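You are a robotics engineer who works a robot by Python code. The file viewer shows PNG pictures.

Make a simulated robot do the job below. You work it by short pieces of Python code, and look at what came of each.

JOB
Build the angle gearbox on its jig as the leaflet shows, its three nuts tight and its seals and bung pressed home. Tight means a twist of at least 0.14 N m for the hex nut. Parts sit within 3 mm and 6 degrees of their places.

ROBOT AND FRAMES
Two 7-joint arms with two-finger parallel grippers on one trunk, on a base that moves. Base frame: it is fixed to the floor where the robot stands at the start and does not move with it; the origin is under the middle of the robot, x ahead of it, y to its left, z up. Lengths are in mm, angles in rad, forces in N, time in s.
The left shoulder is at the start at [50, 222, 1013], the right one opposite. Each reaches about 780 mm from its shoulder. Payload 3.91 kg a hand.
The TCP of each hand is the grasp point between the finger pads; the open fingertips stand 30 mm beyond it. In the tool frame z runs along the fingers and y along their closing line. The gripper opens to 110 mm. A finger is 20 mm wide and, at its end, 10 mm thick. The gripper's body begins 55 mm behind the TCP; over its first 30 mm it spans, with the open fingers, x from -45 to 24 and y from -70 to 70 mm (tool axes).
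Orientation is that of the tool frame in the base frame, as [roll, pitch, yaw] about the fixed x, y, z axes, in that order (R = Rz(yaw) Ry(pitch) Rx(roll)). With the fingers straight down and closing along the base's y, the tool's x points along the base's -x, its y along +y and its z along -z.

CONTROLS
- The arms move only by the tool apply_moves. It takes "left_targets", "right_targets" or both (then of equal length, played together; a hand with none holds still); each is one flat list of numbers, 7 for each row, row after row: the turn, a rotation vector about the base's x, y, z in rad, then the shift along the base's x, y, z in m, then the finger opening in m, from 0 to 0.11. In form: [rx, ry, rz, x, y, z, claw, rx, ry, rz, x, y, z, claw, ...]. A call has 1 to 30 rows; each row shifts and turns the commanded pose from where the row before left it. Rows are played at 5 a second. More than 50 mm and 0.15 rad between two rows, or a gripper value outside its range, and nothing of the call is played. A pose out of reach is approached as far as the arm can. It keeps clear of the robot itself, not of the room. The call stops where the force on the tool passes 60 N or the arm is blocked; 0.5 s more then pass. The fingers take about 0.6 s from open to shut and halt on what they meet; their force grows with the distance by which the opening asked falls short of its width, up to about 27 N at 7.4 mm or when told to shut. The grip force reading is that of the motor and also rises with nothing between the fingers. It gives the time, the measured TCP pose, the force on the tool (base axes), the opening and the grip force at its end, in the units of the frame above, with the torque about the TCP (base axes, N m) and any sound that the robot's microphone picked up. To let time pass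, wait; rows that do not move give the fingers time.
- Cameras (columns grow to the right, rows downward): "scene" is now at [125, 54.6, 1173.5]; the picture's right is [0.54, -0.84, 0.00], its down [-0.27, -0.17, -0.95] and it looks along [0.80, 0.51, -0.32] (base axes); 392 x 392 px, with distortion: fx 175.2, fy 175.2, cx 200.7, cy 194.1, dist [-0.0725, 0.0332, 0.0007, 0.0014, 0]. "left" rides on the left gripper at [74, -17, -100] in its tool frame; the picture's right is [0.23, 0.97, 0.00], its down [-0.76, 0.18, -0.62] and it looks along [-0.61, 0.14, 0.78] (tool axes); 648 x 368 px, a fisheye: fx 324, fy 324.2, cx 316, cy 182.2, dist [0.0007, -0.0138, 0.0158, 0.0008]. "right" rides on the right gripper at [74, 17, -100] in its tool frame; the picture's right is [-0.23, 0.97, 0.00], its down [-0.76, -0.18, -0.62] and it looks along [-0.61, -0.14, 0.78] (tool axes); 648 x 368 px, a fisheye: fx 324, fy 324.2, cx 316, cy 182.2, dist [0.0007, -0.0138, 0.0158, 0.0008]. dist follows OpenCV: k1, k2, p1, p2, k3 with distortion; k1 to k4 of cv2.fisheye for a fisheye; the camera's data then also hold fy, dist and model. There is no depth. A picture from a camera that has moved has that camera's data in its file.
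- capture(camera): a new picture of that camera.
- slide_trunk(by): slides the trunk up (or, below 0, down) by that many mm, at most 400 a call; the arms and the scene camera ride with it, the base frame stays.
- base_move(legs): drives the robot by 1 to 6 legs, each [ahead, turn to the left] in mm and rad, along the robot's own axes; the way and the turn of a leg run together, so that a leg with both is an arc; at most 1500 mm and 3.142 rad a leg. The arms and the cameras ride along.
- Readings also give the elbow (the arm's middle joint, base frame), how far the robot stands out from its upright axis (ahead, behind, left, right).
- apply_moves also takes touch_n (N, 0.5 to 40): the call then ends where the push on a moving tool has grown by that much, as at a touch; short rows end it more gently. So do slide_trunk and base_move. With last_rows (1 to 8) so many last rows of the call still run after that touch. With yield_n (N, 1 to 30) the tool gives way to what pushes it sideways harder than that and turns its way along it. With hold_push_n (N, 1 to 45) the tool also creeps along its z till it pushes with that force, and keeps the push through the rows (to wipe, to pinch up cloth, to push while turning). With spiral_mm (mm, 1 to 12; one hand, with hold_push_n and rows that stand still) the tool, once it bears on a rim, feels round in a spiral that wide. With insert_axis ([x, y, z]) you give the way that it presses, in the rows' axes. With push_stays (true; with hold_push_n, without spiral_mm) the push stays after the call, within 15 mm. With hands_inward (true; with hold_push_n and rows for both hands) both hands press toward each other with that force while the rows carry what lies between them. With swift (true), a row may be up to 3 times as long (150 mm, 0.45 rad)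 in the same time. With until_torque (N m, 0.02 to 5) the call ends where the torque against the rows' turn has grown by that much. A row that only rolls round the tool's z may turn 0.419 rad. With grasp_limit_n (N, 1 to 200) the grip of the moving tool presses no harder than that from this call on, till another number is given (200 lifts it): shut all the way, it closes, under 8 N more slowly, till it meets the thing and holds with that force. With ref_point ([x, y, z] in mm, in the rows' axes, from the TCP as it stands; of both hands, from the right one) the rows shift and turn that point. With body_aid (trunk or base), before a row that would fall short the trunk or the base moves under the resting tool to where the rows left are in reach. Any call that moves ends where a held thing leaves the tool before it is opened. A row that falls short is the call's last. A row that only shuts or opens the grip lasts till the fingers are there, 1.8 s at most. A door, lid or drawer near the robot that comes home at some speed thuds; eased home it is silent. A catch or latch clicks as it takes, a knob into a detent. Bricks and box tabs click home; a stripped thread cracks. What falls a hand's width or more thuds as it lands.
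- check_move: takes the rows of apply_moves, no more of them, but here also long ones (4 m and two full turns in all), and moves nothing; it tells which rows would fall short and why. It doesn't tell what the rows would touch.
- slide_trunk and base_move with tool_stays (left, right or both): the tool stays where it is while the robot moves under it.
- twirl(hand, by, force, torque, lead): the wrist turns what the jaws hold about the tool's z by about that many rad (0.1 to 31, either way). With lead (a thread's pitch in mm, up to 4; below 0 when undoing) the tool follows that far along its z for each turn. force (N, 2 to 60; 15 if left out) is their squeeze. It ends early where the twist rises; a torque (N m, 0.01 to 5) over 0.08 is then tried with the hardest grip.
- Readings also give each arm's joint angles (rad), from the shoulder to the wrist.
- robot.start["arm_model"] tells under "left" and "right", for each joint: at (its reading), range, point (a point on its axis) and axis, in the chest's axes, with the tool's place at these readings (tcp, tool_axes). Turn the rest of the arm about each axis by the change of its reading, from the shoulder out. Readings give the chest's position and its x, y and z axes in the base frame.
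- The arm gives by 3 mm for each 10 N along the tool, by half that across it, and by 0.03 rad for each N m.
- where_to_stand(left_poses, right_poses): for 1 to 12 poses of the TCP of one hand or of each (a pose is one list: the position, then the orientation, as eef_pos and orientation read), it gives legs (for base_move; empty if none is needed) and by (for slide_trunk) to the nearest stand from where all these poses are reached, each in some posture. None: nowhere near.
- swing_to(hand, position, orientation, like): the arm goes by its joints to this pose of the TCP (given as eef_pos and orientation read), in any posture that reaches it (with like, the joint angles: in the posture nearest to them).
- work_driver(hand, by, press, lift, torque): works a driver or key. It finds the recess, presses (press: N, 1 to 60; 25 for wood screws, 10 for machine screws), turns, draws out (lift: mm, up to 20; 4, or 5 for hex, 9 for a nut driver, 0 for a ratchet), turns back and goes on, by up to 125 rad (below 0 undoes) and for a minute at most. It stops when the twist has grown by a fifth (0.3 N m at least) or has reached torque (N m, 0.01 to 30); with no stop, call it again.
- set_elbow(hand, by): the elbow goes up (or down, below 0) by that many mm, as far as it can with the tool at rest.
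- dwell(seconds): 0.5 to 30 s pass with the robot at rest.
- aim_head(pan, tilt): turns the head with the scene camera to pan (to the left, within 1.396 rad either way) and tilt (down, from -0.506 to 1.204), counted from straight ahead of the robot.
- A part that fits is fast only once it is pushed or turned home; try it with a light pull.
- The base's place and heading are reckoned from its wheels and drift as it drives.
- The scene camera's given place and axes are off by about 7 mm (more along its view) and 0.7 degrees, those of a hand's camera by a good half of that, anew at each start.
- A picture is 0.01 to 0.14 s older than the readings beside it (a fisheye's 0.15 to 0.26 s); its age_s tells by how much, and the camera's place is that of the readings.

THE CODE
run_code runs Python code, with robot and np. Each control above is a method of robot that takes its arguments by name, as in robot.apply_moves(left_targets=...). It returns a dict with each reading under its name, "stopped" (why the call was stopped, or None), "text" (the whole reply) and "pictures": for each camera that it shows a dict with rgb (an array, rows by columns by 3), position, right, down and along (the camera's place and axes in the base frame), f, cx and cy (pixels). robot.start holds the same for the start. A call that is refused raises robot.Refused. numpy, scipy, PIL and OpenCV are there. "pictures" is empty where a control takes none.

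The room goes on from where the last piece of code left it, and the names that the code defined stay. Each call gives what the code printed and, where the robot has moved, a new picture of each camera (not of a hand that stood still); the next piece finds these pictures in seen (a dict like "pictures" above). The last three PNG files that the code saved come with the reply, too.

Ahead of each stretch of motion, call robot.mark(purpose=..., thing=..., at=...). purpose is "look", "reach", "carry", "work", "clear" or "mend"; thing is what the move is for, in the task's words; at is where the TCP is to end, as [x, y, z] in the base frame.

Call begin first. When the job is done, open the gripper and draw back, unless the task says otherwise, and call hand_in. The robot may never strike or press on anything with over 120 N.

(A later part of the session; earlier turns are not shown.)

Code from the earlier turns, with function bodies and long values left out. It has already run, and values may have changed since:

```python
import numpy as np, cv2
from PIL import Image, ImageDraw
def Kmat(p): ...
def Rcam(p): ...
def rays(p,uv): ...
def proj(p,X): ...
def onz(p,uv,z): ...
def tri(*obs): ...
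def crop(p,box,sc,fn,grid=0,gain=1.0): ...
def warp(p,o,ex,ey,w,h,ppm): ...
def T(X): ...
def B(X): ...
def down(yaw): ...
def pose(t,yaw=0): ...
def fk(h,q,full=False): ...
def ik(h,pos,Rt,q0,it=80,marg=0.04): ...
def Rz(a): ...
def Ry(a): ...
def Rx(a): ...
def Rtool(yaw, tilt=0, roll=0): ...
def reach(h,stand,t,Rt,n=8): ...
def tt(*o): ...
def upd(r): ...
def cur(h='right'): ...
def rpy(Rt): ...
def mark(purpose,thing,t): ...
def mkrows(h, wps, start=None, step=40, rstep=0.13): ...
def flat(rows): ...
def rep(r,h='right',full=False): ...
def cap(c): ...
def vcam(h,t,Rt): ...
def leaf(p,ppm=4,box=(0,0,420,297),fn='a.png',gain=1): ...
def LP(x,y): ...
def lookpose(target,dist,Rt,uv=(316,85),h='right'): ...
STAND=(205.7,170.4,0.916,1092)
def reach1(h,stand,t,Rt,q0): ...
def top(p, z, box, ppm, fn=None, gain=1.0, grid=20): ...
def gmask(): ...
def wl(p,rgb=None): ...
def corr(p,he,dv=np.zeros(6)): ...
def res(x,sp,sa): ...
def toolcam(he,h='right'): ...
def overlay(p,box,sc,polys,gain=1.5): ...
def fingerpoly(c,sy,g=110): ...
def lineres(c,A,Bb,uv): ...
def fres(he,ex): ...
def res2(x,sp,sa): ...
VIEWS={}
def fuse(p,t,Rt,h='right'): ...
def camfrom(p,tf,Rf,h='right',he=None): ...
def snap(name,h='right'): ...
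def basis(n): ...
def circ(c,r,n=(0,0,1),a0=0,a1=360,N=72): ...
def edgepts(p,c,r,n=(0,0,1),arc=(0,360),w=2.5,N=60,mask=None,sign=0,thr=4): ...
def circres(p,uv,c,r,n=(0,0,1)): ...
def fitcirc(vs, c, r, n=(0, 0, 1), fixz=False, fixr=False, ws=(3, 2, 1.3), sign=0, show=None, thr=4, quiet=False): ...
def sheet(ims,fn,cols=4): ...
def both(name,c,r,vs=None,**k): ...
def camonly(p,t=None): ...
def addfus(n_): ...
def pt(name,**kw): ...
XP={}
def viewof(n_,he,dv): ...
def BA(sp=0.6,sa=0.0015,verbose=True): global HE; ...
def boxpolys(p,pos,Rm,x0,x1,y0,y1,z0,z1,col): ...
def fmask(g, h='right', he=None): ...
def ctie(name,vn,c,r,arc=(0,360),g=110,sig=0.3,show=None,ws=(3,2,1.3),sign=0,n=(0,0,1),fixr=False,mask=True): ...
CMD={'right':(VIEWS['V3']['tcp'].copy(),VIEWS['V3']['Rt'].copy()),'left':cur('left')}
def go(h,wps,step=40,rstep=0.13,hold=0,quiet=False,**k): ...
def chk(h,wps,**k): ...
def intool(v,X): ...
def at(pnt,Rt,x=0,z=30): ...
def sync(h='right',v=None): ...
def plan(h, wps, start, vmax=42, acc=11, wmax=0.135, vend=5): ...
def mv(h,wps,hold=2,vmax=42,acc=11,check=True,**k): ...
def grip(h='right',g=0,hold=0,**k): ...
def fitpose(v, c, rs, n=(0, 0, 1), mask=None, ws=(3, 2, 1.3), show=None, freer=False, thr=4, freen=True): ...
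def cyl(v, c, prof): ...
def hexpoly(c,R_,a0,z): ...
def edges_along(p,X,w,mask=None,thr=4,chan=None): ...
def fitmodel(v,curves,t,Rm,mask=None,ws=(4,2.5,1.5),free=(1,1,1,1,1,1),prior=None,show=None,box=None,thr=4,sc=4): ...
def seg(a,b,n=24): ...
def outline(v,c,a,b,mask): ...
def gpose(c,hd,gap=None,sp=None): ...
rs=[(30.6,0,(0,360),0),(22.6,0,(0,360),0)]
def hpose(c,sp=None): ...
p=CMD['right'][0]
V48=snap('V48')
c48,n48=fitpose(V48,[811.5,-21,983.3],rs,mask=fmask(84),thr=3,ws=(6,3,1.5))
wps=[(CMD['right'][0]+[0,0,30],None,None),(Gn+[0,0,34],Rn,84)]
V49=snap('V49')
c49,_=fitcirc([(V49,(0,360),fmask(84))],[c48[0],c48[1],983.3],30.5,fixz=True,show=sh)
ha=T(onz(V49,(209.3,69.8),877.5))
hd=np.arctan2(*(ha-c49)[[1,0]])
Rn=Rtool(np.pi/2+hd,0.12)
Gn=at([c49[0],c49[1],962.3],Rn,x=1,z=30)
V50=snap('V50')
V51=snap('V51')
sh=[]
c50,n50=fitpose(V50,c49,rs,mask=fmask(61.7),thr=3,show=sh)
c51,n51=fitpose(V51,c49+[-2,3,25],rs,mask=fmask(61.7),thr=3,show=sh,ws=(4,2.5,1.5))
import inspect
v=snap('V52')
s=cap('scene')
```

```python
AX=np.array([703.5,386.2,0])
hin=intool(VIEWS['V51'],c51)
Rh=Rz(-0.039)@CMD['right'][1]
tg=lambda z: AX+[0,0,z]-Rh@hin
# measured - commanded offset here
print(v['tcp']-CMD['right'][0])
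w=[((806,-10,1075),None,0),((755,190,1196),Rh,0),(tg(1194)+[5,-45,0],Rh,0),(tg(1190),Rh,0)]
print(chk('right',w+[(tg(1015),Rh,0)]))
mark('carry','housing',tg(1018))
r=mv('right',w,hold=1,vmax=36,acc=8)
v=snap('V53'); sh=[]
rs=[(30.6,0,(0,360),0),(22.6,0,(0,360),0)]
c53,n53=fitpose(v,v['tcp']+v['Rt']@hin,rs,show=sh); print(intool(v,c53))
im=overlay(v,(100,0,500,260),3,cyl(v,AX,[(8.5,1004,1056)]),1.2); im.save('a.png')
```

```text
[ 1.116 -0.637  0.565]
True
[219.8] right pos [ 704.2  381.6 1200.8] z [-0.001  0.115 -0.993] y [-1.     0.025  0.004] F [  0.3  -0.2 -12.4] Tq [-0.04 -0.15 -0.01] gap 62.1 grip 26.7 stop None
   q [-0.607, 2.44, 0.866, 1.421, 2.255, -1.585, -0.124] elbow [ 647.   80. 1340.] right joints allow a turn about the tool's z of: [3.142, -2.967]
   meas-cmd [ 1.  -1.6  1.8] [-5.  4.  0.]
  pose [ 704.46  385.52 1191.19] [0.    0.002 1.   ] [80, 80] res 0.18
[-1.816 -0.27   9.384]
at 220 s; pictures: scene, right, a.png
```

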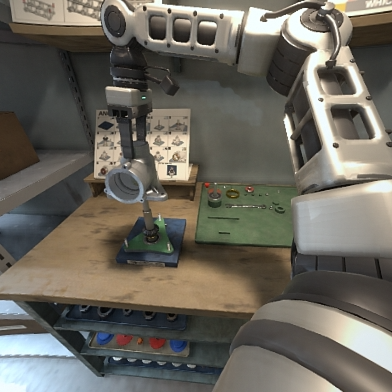

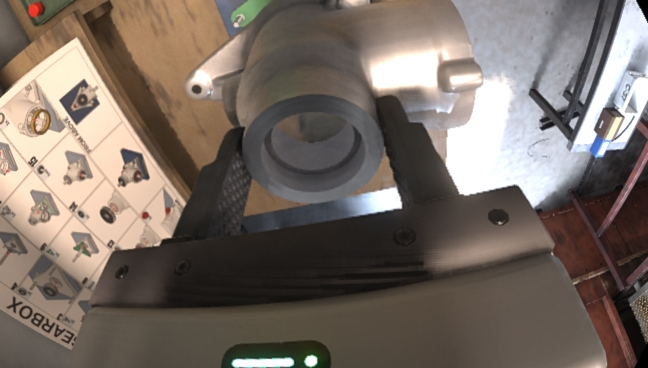

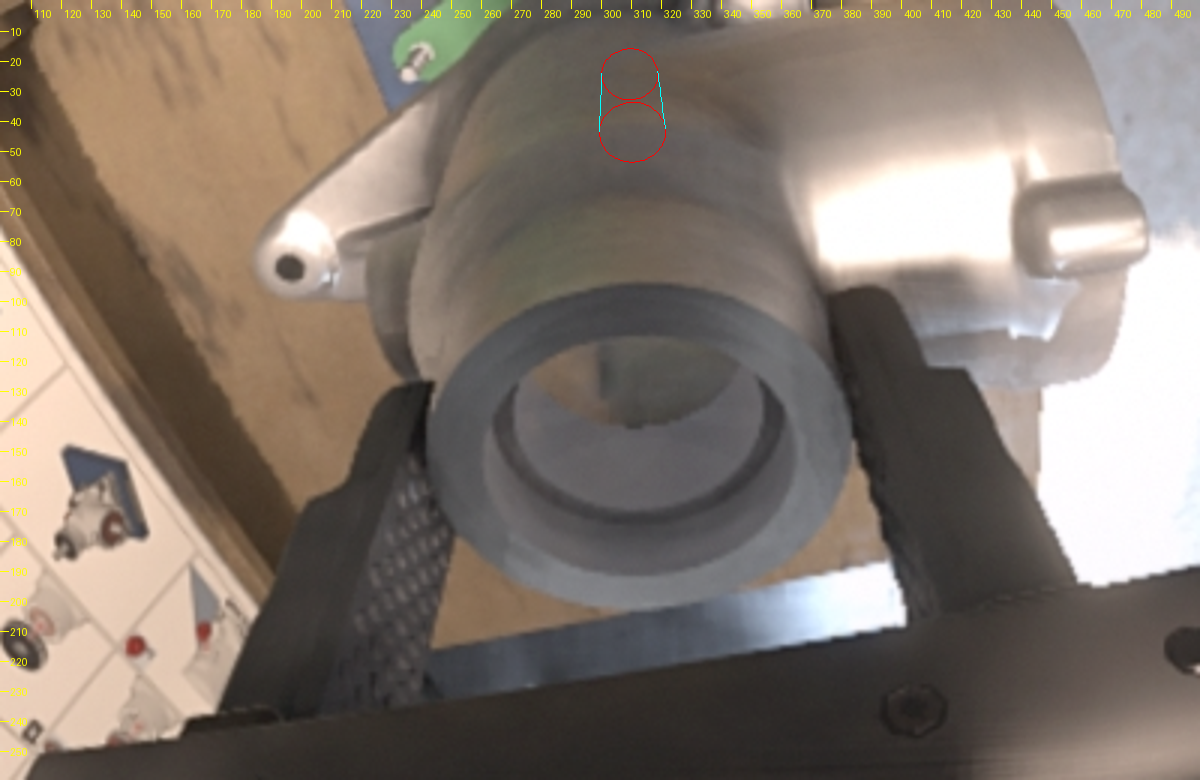

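```python
hin=intool(v,c53)
p0,R0=CMD['right']
r=mv('right',[(p0+[-0.8,0.6,-135],None,0)],hold=2,vmax=25,acc=7)
v=snap('V54'); sh=[]
c54,n54=fitpose(v,v['tcp']+v['Rt']@hin,rs,show=sh); print(intool(v,c54))
hole=T(onz(v,[(196.3,88.9)],c54[2]-106)[0]) if np.ndim(onz(v,[(196.3,88.9)],c54[2]-106))>1 else T(onz(v,[(196.3,88.9)],c54[2]-106))
print('hole',hole, np.arctan2(*(hole-c54)[[1,0]]))
pl=cyl(v,XP['sA'],[(3,898,926)])+cyl(v,XP['sR'],[(3,898,926)])+cyl(v,AX,[(8.5,1004,1056)])
im=overlay(v,(130,0,430,220),4,pl,1.2); im.save('a.png')
```

```text
[221.9] right pos [ 703.3  382.2 1064.4] z [-0.001  0.115 -0.993] y [-1.     0.025  0.004] F [  0.   -0.5 -12.1] Tq [-0.07 -0.13 -0.02] gap 62.1 grip 26.7 stop None
   q [-0.752, 2.34, 0.754, 1.689, 2.098, -1.255, -0.024] elbow [ 672.   79. 1306.] right_mean force: [0.1, 0.3, -12.33] | right joints allow a turn about the tool's z of: [3.142, -2.967]
   meas-cmd [ 1.  -1.6  0.4] [-5.  4.  0.]
  pose [ 703.76  385.27 1056.16] [0.001 0.005 1.   ] [84, 71] res 0.17
[-1.76  -0.266  9.257]
hole [791.763 383.09  950.157] -0.024770662657230633
at 222 s; pictures: scene, right, a.png
```

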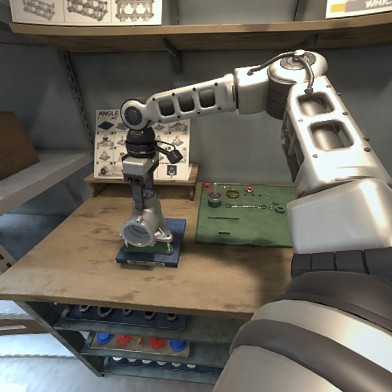

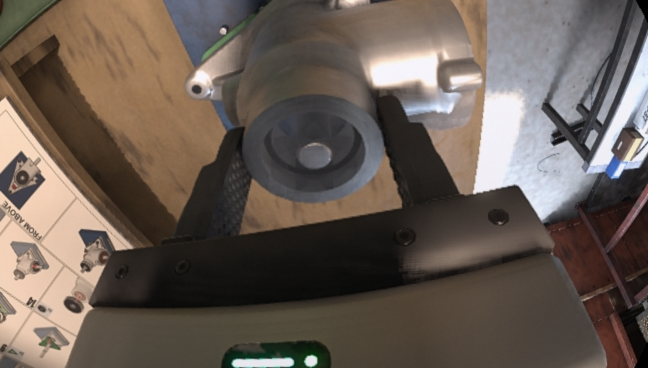

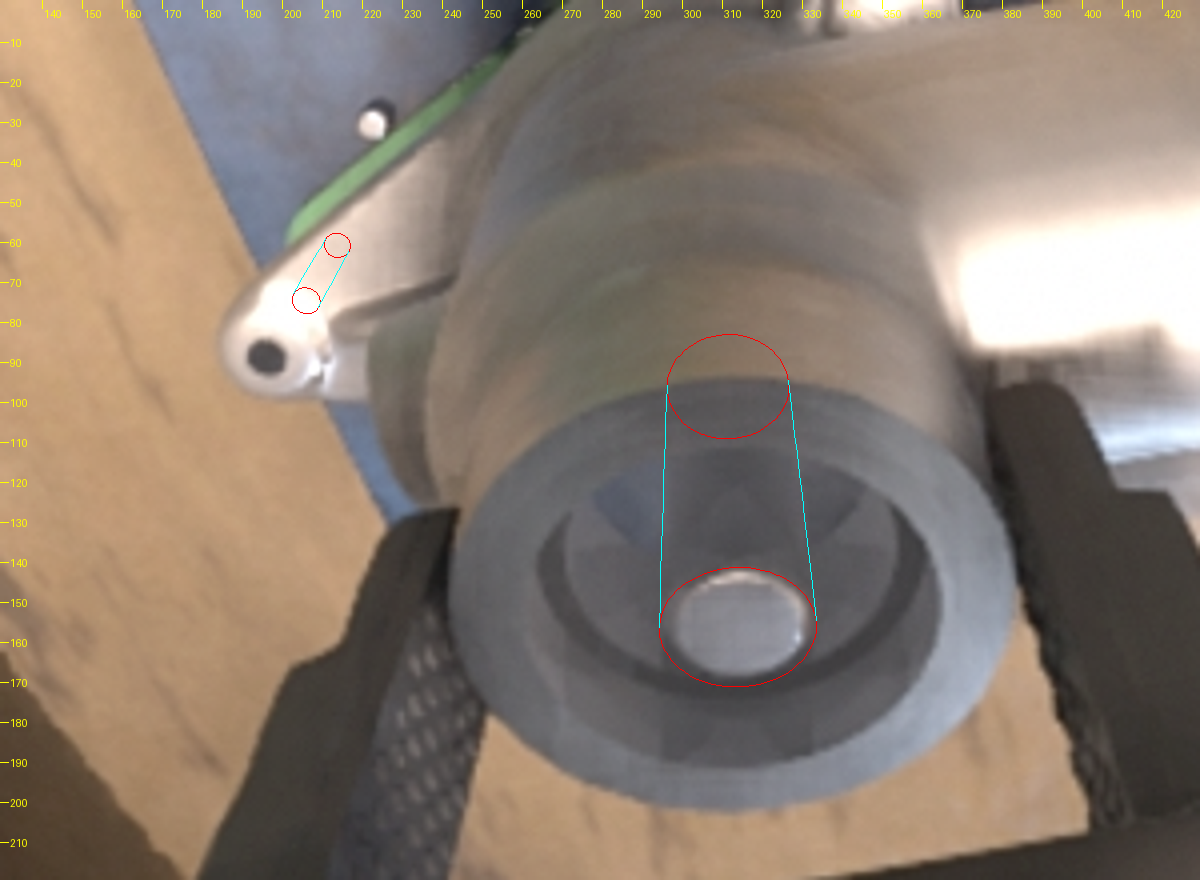

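```python
p0,R0=CMD['right']
r=go('right',[(p0+[-0.3,0.6,-5],None,0),(p0+[-0.3,0.6,-41],None,0)],step=4,touch_n=5)
v=snap('V55'); sh=[]
c55,n55=fitpose(v,v['tcp']+v['Rt']@hin,rs,show=sh); print(intool(v,c55))
pl=cyl(v,XP['sA'],[(3,898,926)])+cyl(v,AX,[(8.5,1004,1056)])
im=overlay(v,(130,0,430,220),4,pl,1.0); im.save('a.png')
```

```text
[225.1] right pos [ 703.6  382.6 1026.7] z [-0.     0.117 -0.993] y [-1.     0.028  0.004] F [  0.8   1.8 -10.5] Tq [ 0.01 -0.15 -0.06] gap 62.1 grip 27.2 stop stopped in row 11 (right hand): the force on the tool changed by as much as was asked; the commanded pose now lies on the row's line, as far along as the tool got
   q [-0.81, 2.334, 0.719, 1.731, 2.046, -1.159, 0.003] elbow [ 678.   80. 1289.] right joints allow a turn about the tool's z of: [3.142, -2.967] | stopped in row 11 (right hand): the force on the tool changed by as much as was asked; the commanded pose now lies on the row's line, as far along as the tool got
   meas-cmd [0. 0. 0.] [0. 0. 0.]
  pose [ 703.49  385.67 1017.71] [ 0.001 -0.002  1.   ] [72, 57] res 0.17
[-1.842 -0.283  9.437]
at 225 s; pictures: scene, right, a.png
```

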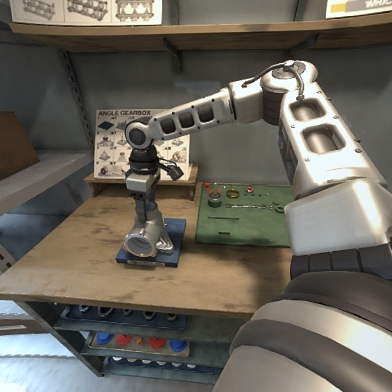

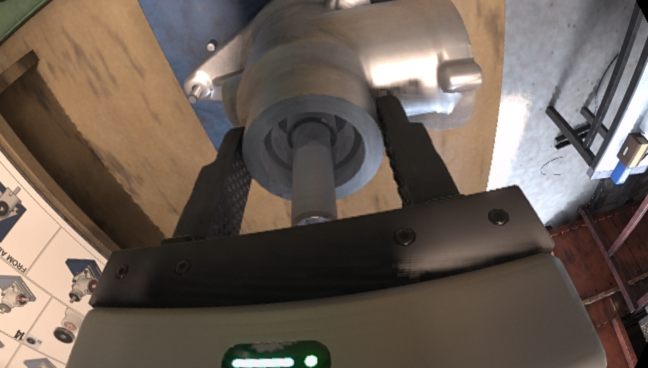

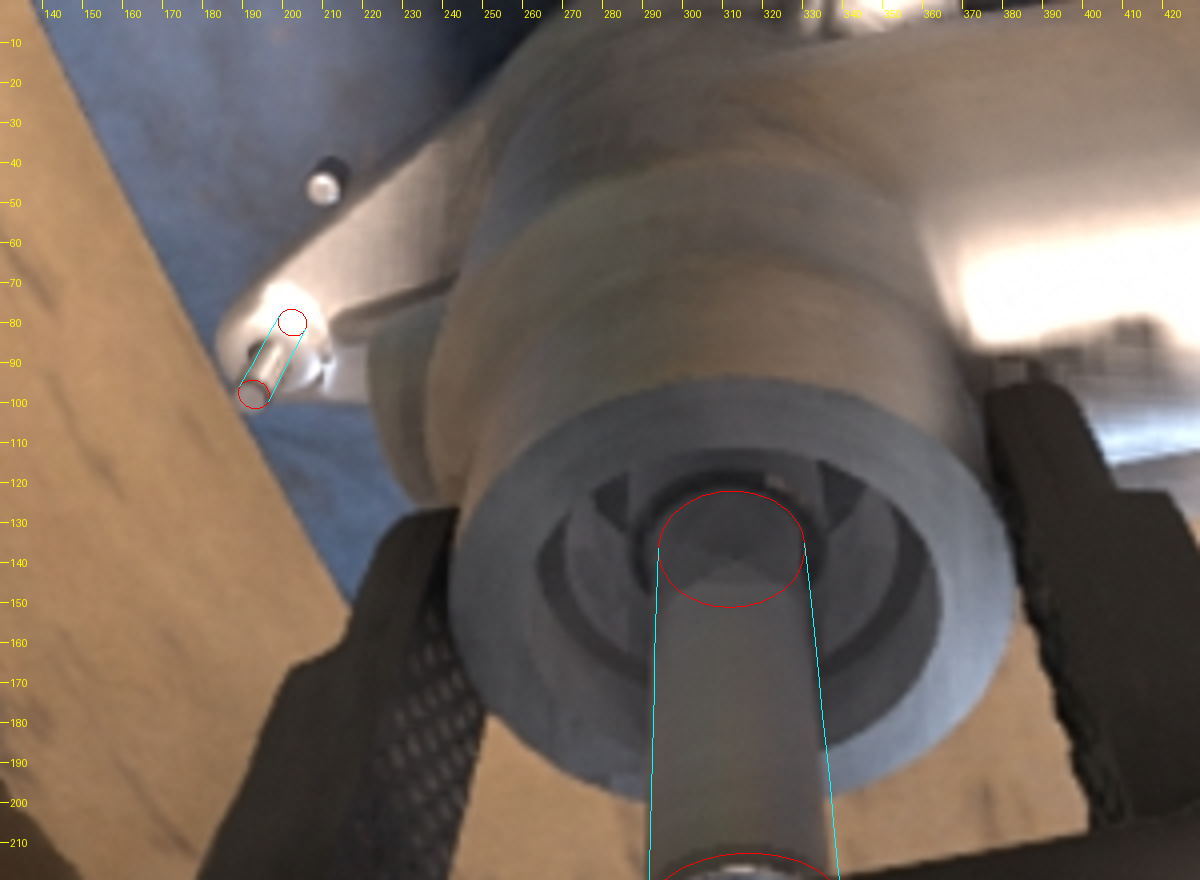

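```python
print(list(VIEWS.keys()))
am=robot.start['arm_model']['right']; print({k:(v_ if k!='joints' else None) for k,v_ in am.items()} if isinstance(am,dict) else am)
print(STAND)
names=[n for n in ['V22','V23','V24','V25','V26','V27','V28','V48','V49','V50'] if n in VIEWS]
ims=[]
for n in names:
    im=Image.fromarray(VIEWS[n]['rgb']); ImageDraw.Draw(im).text((5,5),n,fill='yellow'); ims.append(im)
sheet(ims,'a.png',cols=3)
```

```text
['V1', 'V2', 'PL1', 'PL2', 'PL3', 'PL4', 'P1', 'V3', 'V4', 'V5', 'V6', 'V7', 'V8', 'V9', 'V10', 'V11', 'V12', 'V13', 'V14', 'V15', 'V16', 'V17', 'V18', 'V19', 'V20', 'V21', 'V22', 'V23', 'V24', 'V25', 'V26', 'V27', 'V28', 'V29', 'V30', 'V31', 'V32', 'V33', 'V34', 'V34b', 'V36', 'V37', 'V38', 'V39', 'V40', 'V41', 'V42', 'V43', 'V44', 'V45', 'V46', 'V47', 'V48', 'V49', 'V50', 'V51', 'V52', 'V53', 'V54', 'V55']
{'at': [2.24659, -0.0672, -1.44793, 0.91054, 2.10399, -2.00992, 1.14284], 'range': [[-1.15192, 2.96706], [-0.40143, 2.56563], [-2.56563, 2.56563], [0.03491, 2.51327], [-2.86234, 2.86234], [-2.00713, 2.00713], [-3.00197, 3.00197]], 'point': [[50.0, -157.8, 0.0], [50.0, -222.2, 0.0], [119.5, -216.2, 55.7], [279.1, -182.4, 186.8], [327.6, -117.6, 235.2], [401.2, 43.6, 318.5], [401.2, 43.6, 263.5]], 'axis': [[0.0, -1.0, 0.0], [0.6256, 0.0, -0.7802], [0.7784, 0.0672, 0.6242], [-0.6144, -0.1222, 0.7794], [0.3758, 0.8233, 0.4253], [0.9097, -0.4152, 0.0], [0.0, 0.0001, -1.0]], 'slides': [False, False, False, False, False, False, False], 'tcp': [401.2, 43.6, 128.5], 'tool_axes': [[-1.0, 0.0001, 0.0], [0.0001, 1.0, 0.0001], [0.0, 0.0001, -1.0]]}
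(205.7, 170.4, 0.916, 1092)
at 225 s; pictures: a.png
```

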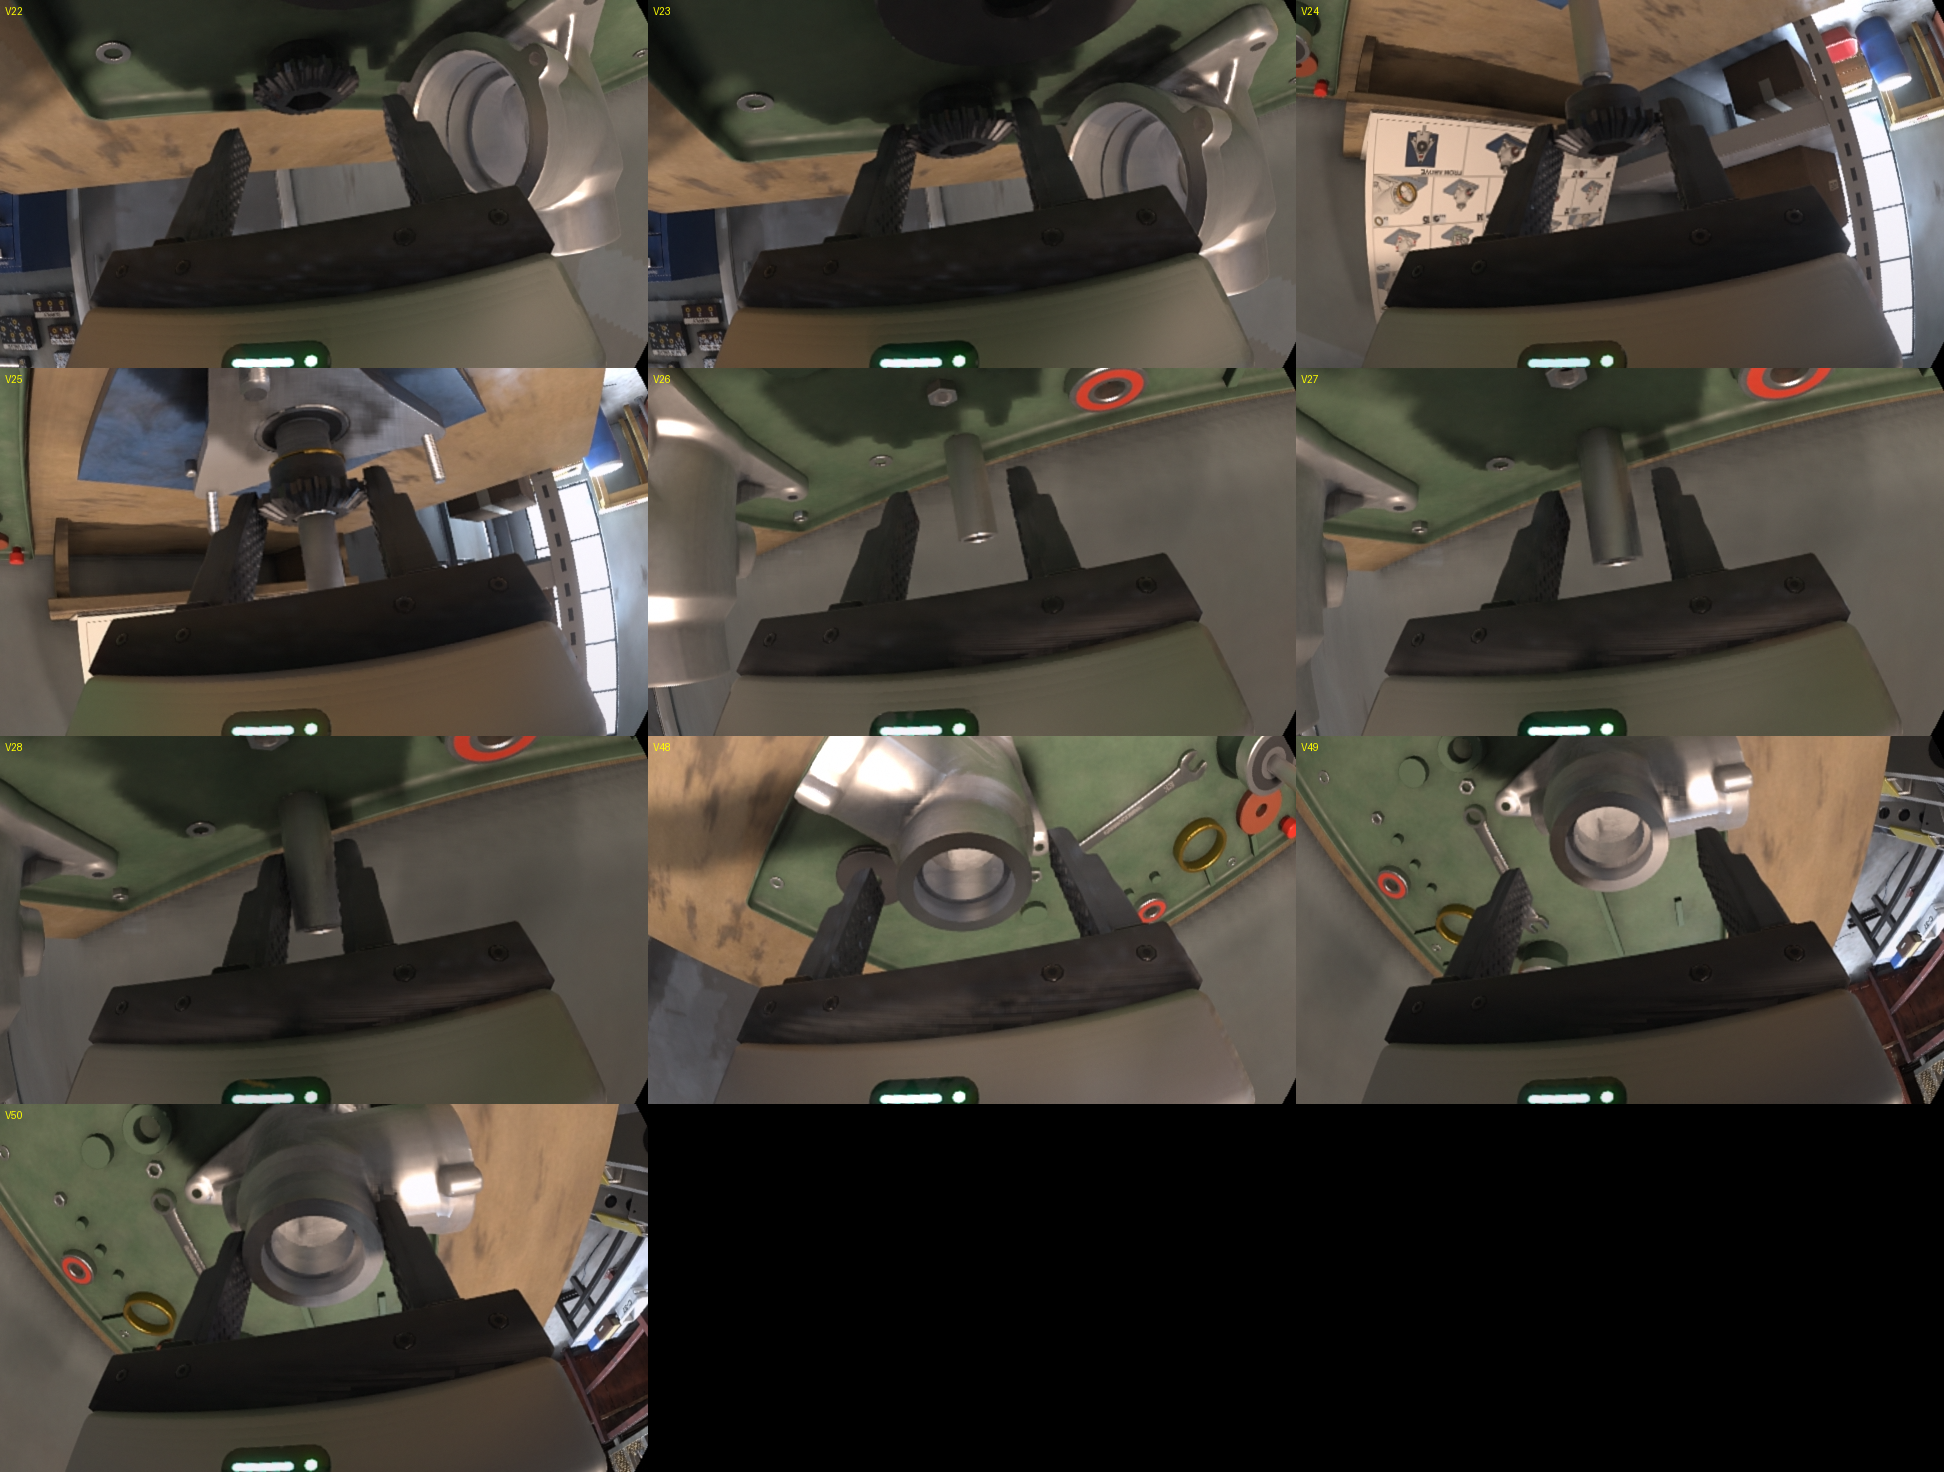

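```python
def toolpts(v,P): return proj(v,B(v['tcp']+np.array(P,float)@v['Rt'].T))
def padbox(g,s,zt=29.5): return [(-10,s*g/2,-20),(-10,s*g/2,zt),(10,s*g/2,zt),(10,s*g/2,-20)]
def tipbox(g,s,zt=29.5): return [(10,s*g/2,zt),(10,s*(g/2+10),zt),(10,s*(g/2+10),4),(10,s*(g/2+17),4),(10,s*(g/2+17),-20)]
ims=[]
for n,g in (('V26',50),('V49',90)):
    v_=VIEWS[n]; 
    print(n,[k for k in v_.keys()])
v_=VIEWS['V49']
ims=[crop(v_,(180,120,260,200),8,None,10,2.2),crop(v_,(385,80,465,160),8,None,10,2.2),crop(VIEWS['V26'],(215,110,295,190),8,None,10,2.6),crop(VIEWS['V26'],(340,85,420,165),8,None,10,2.6)]
sheet(ims,'a.png',2)
l=cap('left'); Image.fromarray(l['rgb']).resize((1296,736),Image.LANCZOS).save('b.png')
```

```text
V26 ['position', 'right', 'down', 'along', 'f', 'cx', 'cy', 'fy', 'dist', 'model', 'age_s', 'rgb', 'tcp', 'Rt']
V49 ['position', 'right', 'down', 'along', 'f', 'cx', 'cy', 'fy', 'dist', 'model', 'age_s', 'rgb', 'tcp', 'Rt']
at 225 s; pictures: a.png, b.png
```

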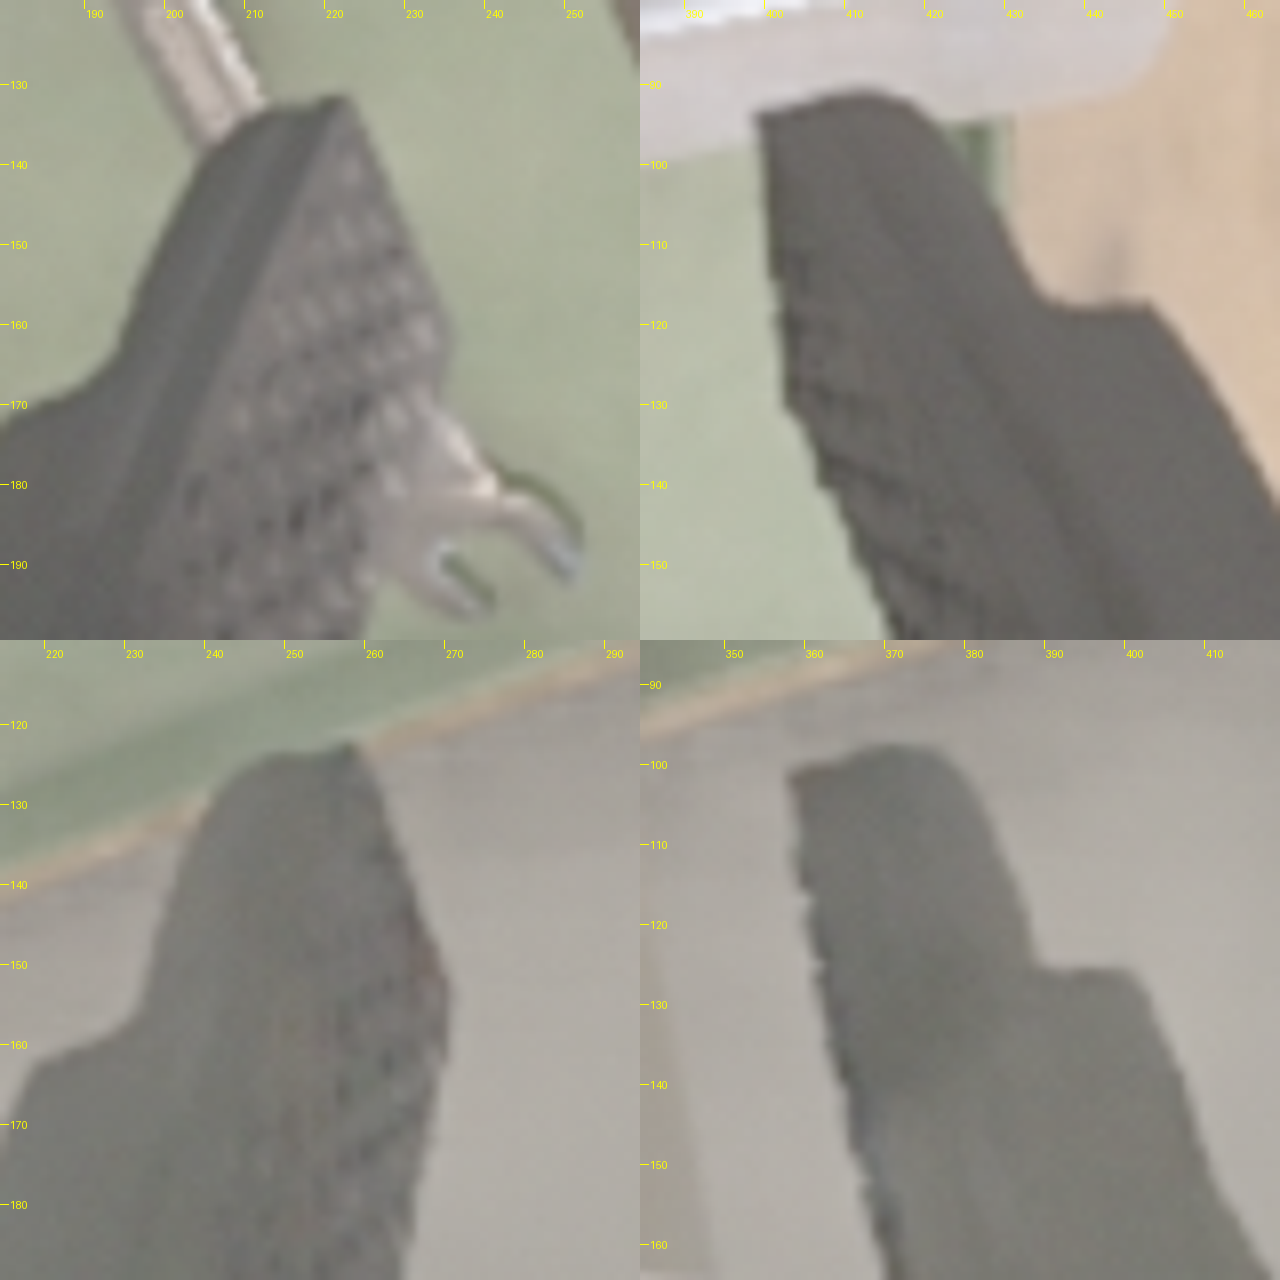

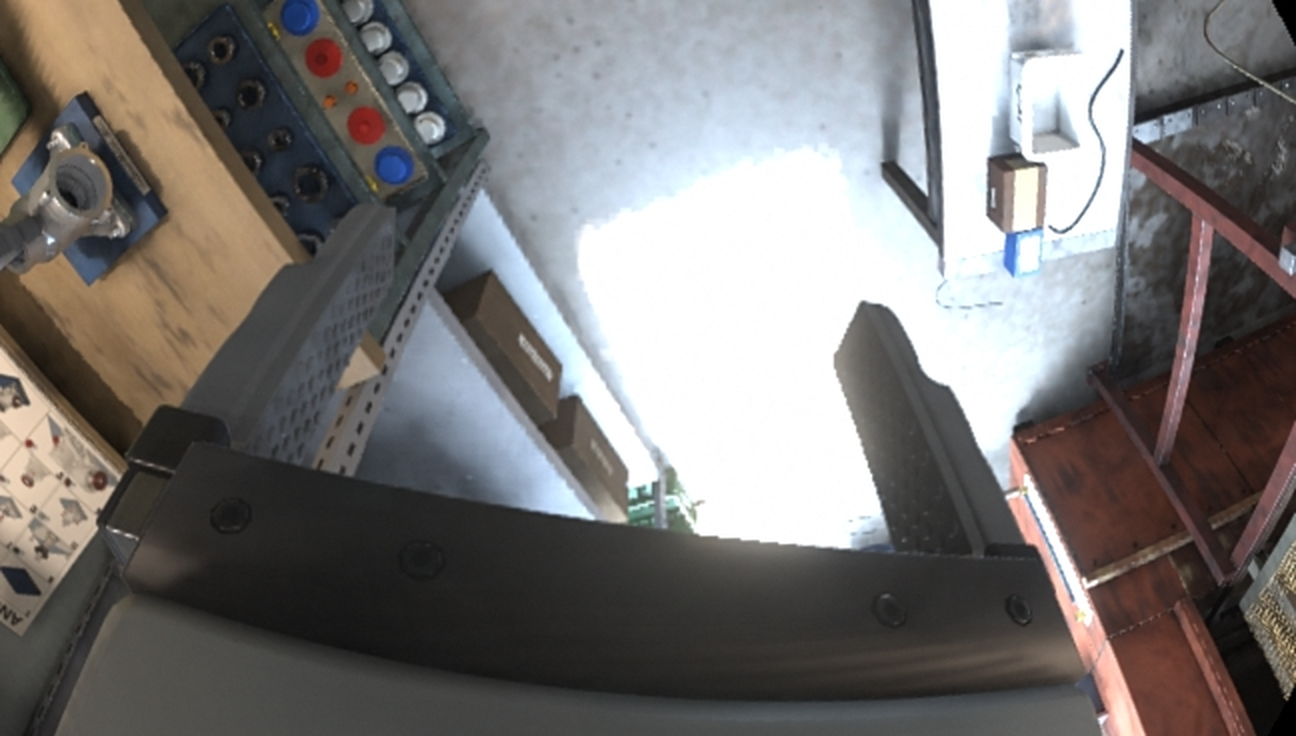

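```python
def boxedges(b):
    (x0,x1),(y0,y1),(z0,z1)=b; E=[]
    for y in(y0,y1):
        for z in(z0,z1): E.append(np.linspace((x0,y,z),(x1,y,z),6))
    for x in(x0,x1):
        for z in(z0,z1): E.append(np.linspace((x,y0,z),(x,y1,z),6))
        for y in(y0,y1): E.append(np.linspace((x,y,z0),(x,y,z1),6))
    return E
def gboxes(g):
    return dict(f1=((-10,10),(g/2,g/2+10),(4,29.5)),f2=((-10,10),(-g/2-10,-g/2),(4,29.5)),f3=((-10,10),(g/2,g/2+18),(-55,4)),f4=((-10,10),(-g/2-18,-g/2),(-55,4)),
      body=((-45,24),(-60,60),(-85,-55)),body2=((-45,30),(-60,60),(-125,-85)),cam=((62,100),(0,36),(-135,-92)))
ss=[cap('scene') for i in range(6)]; s=dict(ss[0]); s['rgb']=np.mean([x['rgb'] for x in ss],0).astype(np.uint8)
v=VIEWS['V55']
pl=[(proj(s,B(v['tcp']+e@v['Rt'].T)),'red') for k,b in gboxes(62).items() for e in boxedges(b)]
a=overlay(s,(105,120,205,260),8,pl,1.3); b=overlay(s,(105,120,205,260),8,[],1.3); sheet([a,b],'a.png',2)
```

```text
at 225 s; pictures: a.png
```

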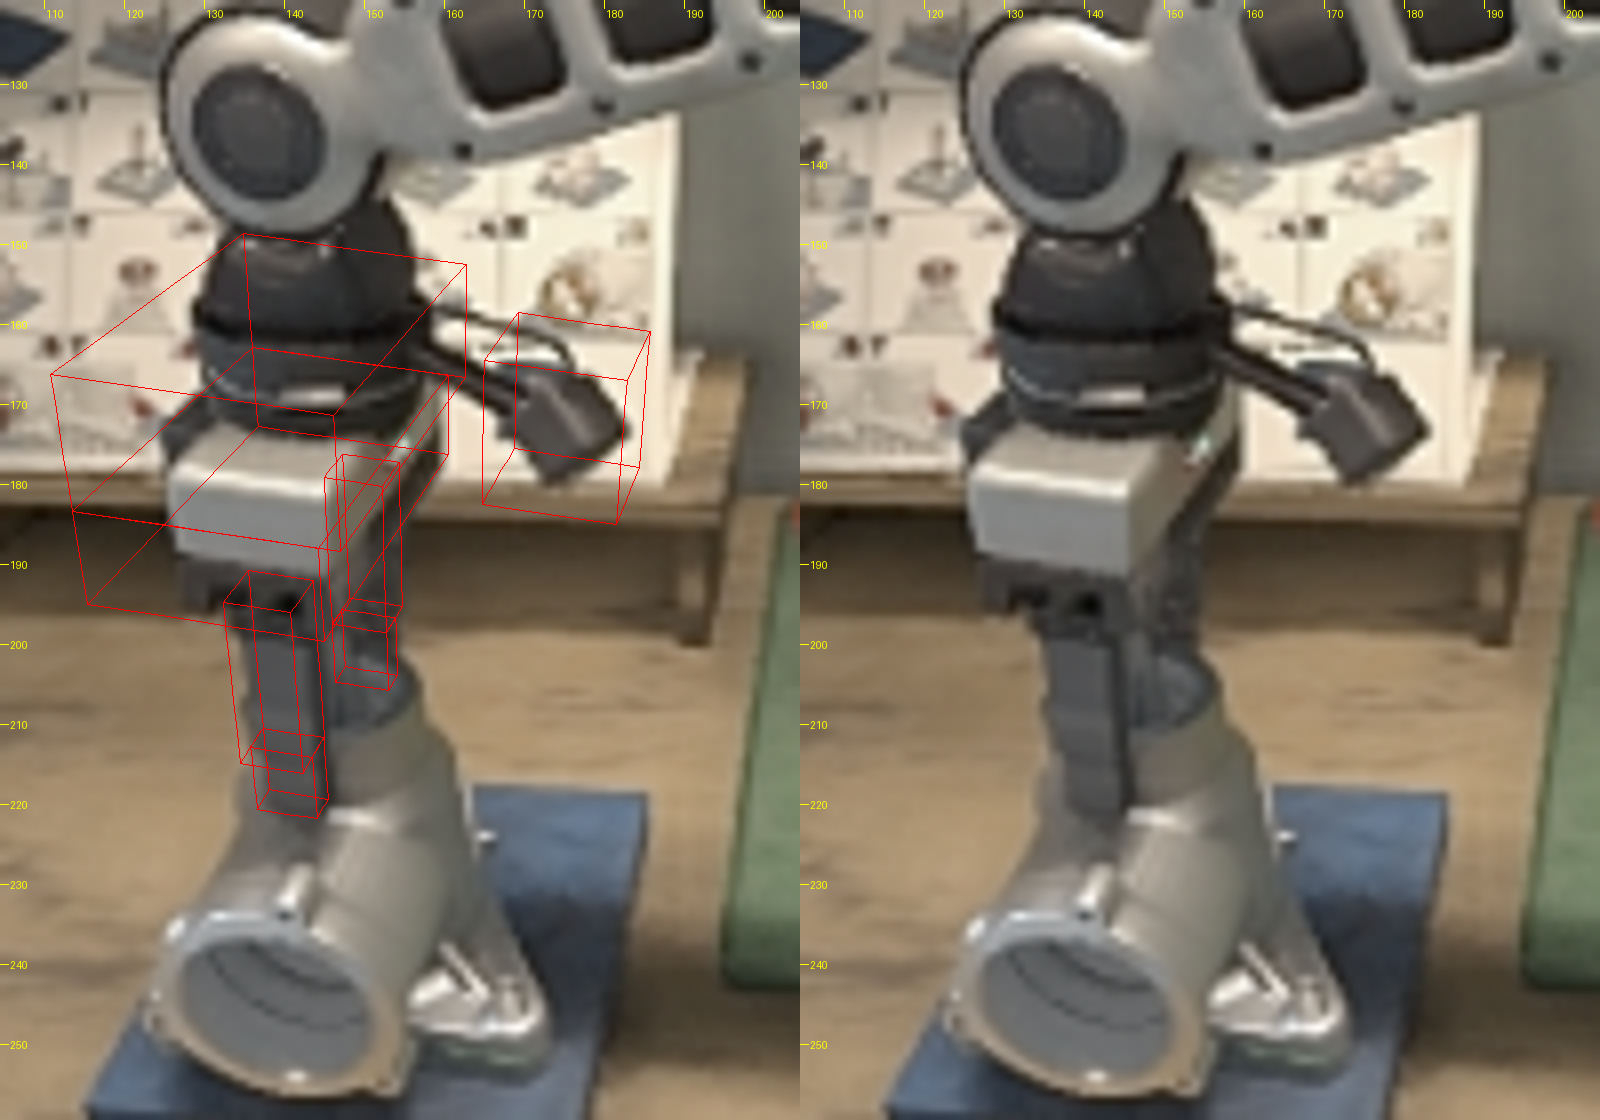

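```python
HD=-0.025; HC=np.array([703.5,386.0,0.]); RH=Rz(HD)
STUD={'R':np.array([661.3,323.6,926.]),'L':np.array([664.9,451.,926.]),'A':np.array([790.8,383.6,926.])}
def sd_cyl(a,r_,a0,a1,r):  # axial coord, radial coord
    d1=r_-r; d2=np.maximum(a0-a,a-a1); return np.minimum(np.maximum(d1,d2),0)+np.hypot(np.maximum(d1,0),np.maximum(d2,0))
def sdf(P,parts=False,extra=()):
    Q=(P-HC)@RH; x,y,z=Q.T; r=np.hypot(x,y); D={}
    D['body']=sd_cyl(z,r,898,986,39.5); D['cone']=sd_cyl(z,r,898,990,35); D['neck']=sd_cyl(z,r,898,1018,30.8); D['shaft']=sd_cyl(z,r,898,1056.5,8.5)
    D['port']=sd_cyl(x,np.hypot(y,z-952.8),-83.5,0,41)
    D['lug']=np.min([sd_cyl(x,np.hypot(y-40*np.sin(a),z-952.8-40*np.cos(a)),-83.5,-61,6.5) for a in(0,2.094,-2.094)],0)
    D['boss']=sd_cyl(x,np.hypot(y,z-952.8),0,47,18)
    ds=[]
    for s_ in STUD.values():
        d=(s_-HC)@RH; L=np.hypot(*d[:2]); e=d[:2]/L; a=x*e[0]+y*e[1]; b=-x*e[1]+y*e[0]
        sl=(935-911)/(L-10-39); dz=(z-(911+(L-10-a)*sl))/np.hypot(1,sl)
        q=np.stack([np.abs(b)-3,dz,a-(L-10),30-a]); ds.append(np.where((q>0).any(0),np.linalg.norm(np.maximum(q,0),axis=0),q.max(0)))
    D['rib']=np.min(ds,0); D['bench']=z-860
    for k,f in extra: D[k]=f(x,y,z)
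    return D if parts else np.min(list(D.values()),0)
def gboxes(g):
    return dict(f1=((-10,10),(g/2,g/2+10),(4,29.5)),f2=((-10,10),(-g/2-10,-g/2),(4,29.5)),f3=((-10,10),(g/2,g/2+18),(-55,4)),f4=((-10,10),(-g/2-18,-g/2),(-55,4)),
      body=((-25,25),(-60,60),(-112,-55)),bump=((-46,-24),(-25,25),(-112,-55)),wrist=((-38,38),(-38,38),(-190,-112)),cam=((60,100),(-3,37),(-140,-92)))
def surf(b,d=4):
    ax=[np.linspace(l,h,max(2,int((h-l)/d)+1)) for l,h in b]; G=np.stack(np.meshgrid(*ax,indexing='ij'),-1); m=np.zeros(G.shape[:3],bool); m[[0,-1]]=1; m[:,[0,-1]]=1; m[:,:,[0,-1]]=1; return G[m]
_GP={}
def gpts(g):
    if g not in _GP:
        bs=gboxes(g); P=[surf(b,3 if k[0]=='f' else 6) for k,b in bs.items()]; _GP[g]=(np.concatenate(P),np.concatenate([[k]*len(p) for k,p in zip(bs,P)]))
    return _GP[g]
def clear(t,Rt,g,extra=()):
    P,L=gpts(g); D=sdf(t+P@Rt.T,True,extra); k=min(D,key=lambda k:D[k].min()); i=D[k].argmin(); return D[k][i],k,L[i]
def corner(tilt): return (10*np.sign(tilt) if abs(tilt)>0.02 else 0,29.5)
print(r['chest_position'] if 'chest_position' in r else [k for k in r.keys()])
for s_ in 'RLA':
    rad=np.degrees(np.arctan2(*(HC-STUD[s_])[[1,0]]))
    for tilt in(0.3,0.45,0.6,0.75,-0.3,-0.45,-0.6,-0.75):
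        out=[]
        for a in range(-120,121,15):
            Rt=Rtool(np.radians(rad+a+(180 if tilt<0 else 0)),tilt); p=STUD[s_].copy(); p[2]=914.5
            t=at(p,Rt,*corner(tilt)); d,k,l=clear(t,Rt,17); out.append('%3d%s'%(d,k[0]))
        print(s_,'%5.2f'%tilt,'%4d'%(rad+(180 if tilt<0 else 0)),' '.join(out))
```

```text
['stopped', 'text', 'clock', 'left_eef_pos', 'left_orientation', 'left_wrist_force', 'left_wrist_torque', 'left_finger_gap', 'left_grip_force', 'left_joint angles', 'left_elbow', 'right_eef_pos', 'right_orientation', 'right_wrist_force', 'right_wrist_torque', 'right_finger_gap', 'right_grip_force', 'right_joint angles', 'right_elbow', "right joints allow a turn about the tool's z of", 'trunk travel left (down, up)', 'robot x, y, heading', 'stands out', 'chest position', 'chest axes', 'head pan, tilt', 'stopped in row 11 (right hand)', 'pictures']
R  0.30   55 -25n -17n -15n -12n  -4p  -5p  -5p  -4p   0p   0r  -1r  -2r  -2r -12n -15n -17n -25n
R  0.45   55 -25n -17n -12n  -9p  -4p  -4p  -3p  -1p   2p   2r   1r  -1r  -1r  -2n -12n -17n -25n
R  0.60   55 -25n -17p -16p -11p  -5p  -3p  -1p   1p   6p   5r   3r   0r   0r   0r  -6n -17n -25n
R  0.75   55 -26p -25p -21p -14p  -5p  -2p   0p   5p   6p   8l   6r   3r   1r   0r  -2r -12n -24n
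R -0.30  235 -25n -17n -15n -12n  -4p  -5p  -5p  -4p   0p   0r  -1r  -2r  -2r -12n -15n -17n -25n
R -0.45  235 -25n -17n -12n  -9p  -4p  -4p  -3p  -1p   2p   2r   1r  -1r  -1r  -2n -12n -17n -25n
R -0.60  235 -25n -17p -16p -11p  -5p  -3p  -1p   1p   6p   5r   3r   0r   0r   0r  -6n -17n -25n
R -0.75  235 -26p -25p -21p -14p  -5p  -2p   0p   5p   6p   8l   6r   3r   1r   0r  -2r -12n -24n
L  0.30  -59 -25n -17n -14n -12n  -2r  -2r  -1r   0r   0p  -3p  -5p  -4p  -3p -12n -14n -17n -25n
L  0.45  -59 -25n -17n -12n  -2n  -1r  -1r   1r   2r   3p   0p  -3p  -3p  -4p  -9p -12n -17n -25n
L  0.60  -59 -25n -17n  -6n   0r   0r   1r   3r   5r   7p   2p   0p  -2p  -4p -10p -16p -18p -25n
L  0.75  -59 -24n -12n  -2r   0r   1r   3r   6r   8r   7p   5p   1p  -1p  -4p -13p -20p -24p -26p
L -0.30  120 -25n -17n -14n -12n  -2r  -2r  -1r   0r   0p  -3p  -5p  -4p  -3p -12n -14n -17n -25n
L -0.45  120 -25n -17n -12n  -2n  -1r  -1r   1r   2r   3p   0p  -3p  -3p  -4p  -9p -12n -17n -25n
L -0.60  120 -25n -17n  -6n   0r   0r   1r   3r   5r   7p   2p   0p  -2p  -4p -10p -16p -18p -25n
L -0.75  120 -24n -12n  -2r   0r   1r   3r   6r   8r   7p   5p   1p  -1p  -4p -13p -20p -24p -26p
A  0.30  178 -15n  -6n  -3n  -2n   0r   0r   0r   2r   6r   2r   0r   0r   0r  -2n  -3n  -6n -15n
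A  0.45  178 -15n  -6n  -2n   0r   1r   1r   3r   5r   8r   5r   3r   1r   1r   0r  -2n  -6n -15n
A  0.60  178 -15n  -6n  -1r   0r   2r   4r   6r   8r  10r   8r   6r   4r   2r   0r  -1r  -6n -15n
A  0.75  178 -15n  -4n  -1r   0r   3r   6r   8r   9r  11r   9r   8r   6r   3r   0r  -1r  -4n -15n
A -0.30  358 -15n  -6n  -3n  -2n   0r   0r   0r   2r   6r   2r   0r   0r   0r  -2n  -3n  -6n -15n
A -0.45  358 -15n  -6n  -2n   0r   1r   1r   3r   5r   8r   5r   3r   1r   1r   0r  -2n  -6n -15n
A -0.60  358 -15n  -6n  -1r   0r   2r   4r   6r   8r  10r   8r   6r   4r   2r   0r  -1r  -6n -15n
A -0.75  358 -15n  -4n  -1r   0r   3r   6r   8r   9r  11r   9r   8r   6r   3r   0r  -1r  -4n -15n
at 225 s; pictures: none, as the robot has not moved
```

```python
print(r['chest position'], r['robot x, y, heading'], r['trunk travel left (down, up)'])
STAND=(205.7,170.4,0.916,r['chest position'][2])
q0=np.array(r['right_joint angles'])
print(reach1('right',STAND,CMD['right'][0],CMD['right'][1],q0))
print(reach('right',STAND,CMD['right'][0],CMD['right'][1]))
crop(VIEWS['V25'],(190,100,470,180),5,'a.png',10,1.0)
```

```text
[130.7, 235.2, 1152.8] [130.4, 232.8, 1.288] [-395.0, 87.0]
(array([-0.816,  2.338,  0.721,  1.719,  2.05 , -1.16 , -0.004]), np.float64(0.00010783751876686987))
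[array([ 1.722,  0.98 , -1.568,  1.718,  1.664, -1.569,  0.117])]
at 225 s; pictures: a.png
```

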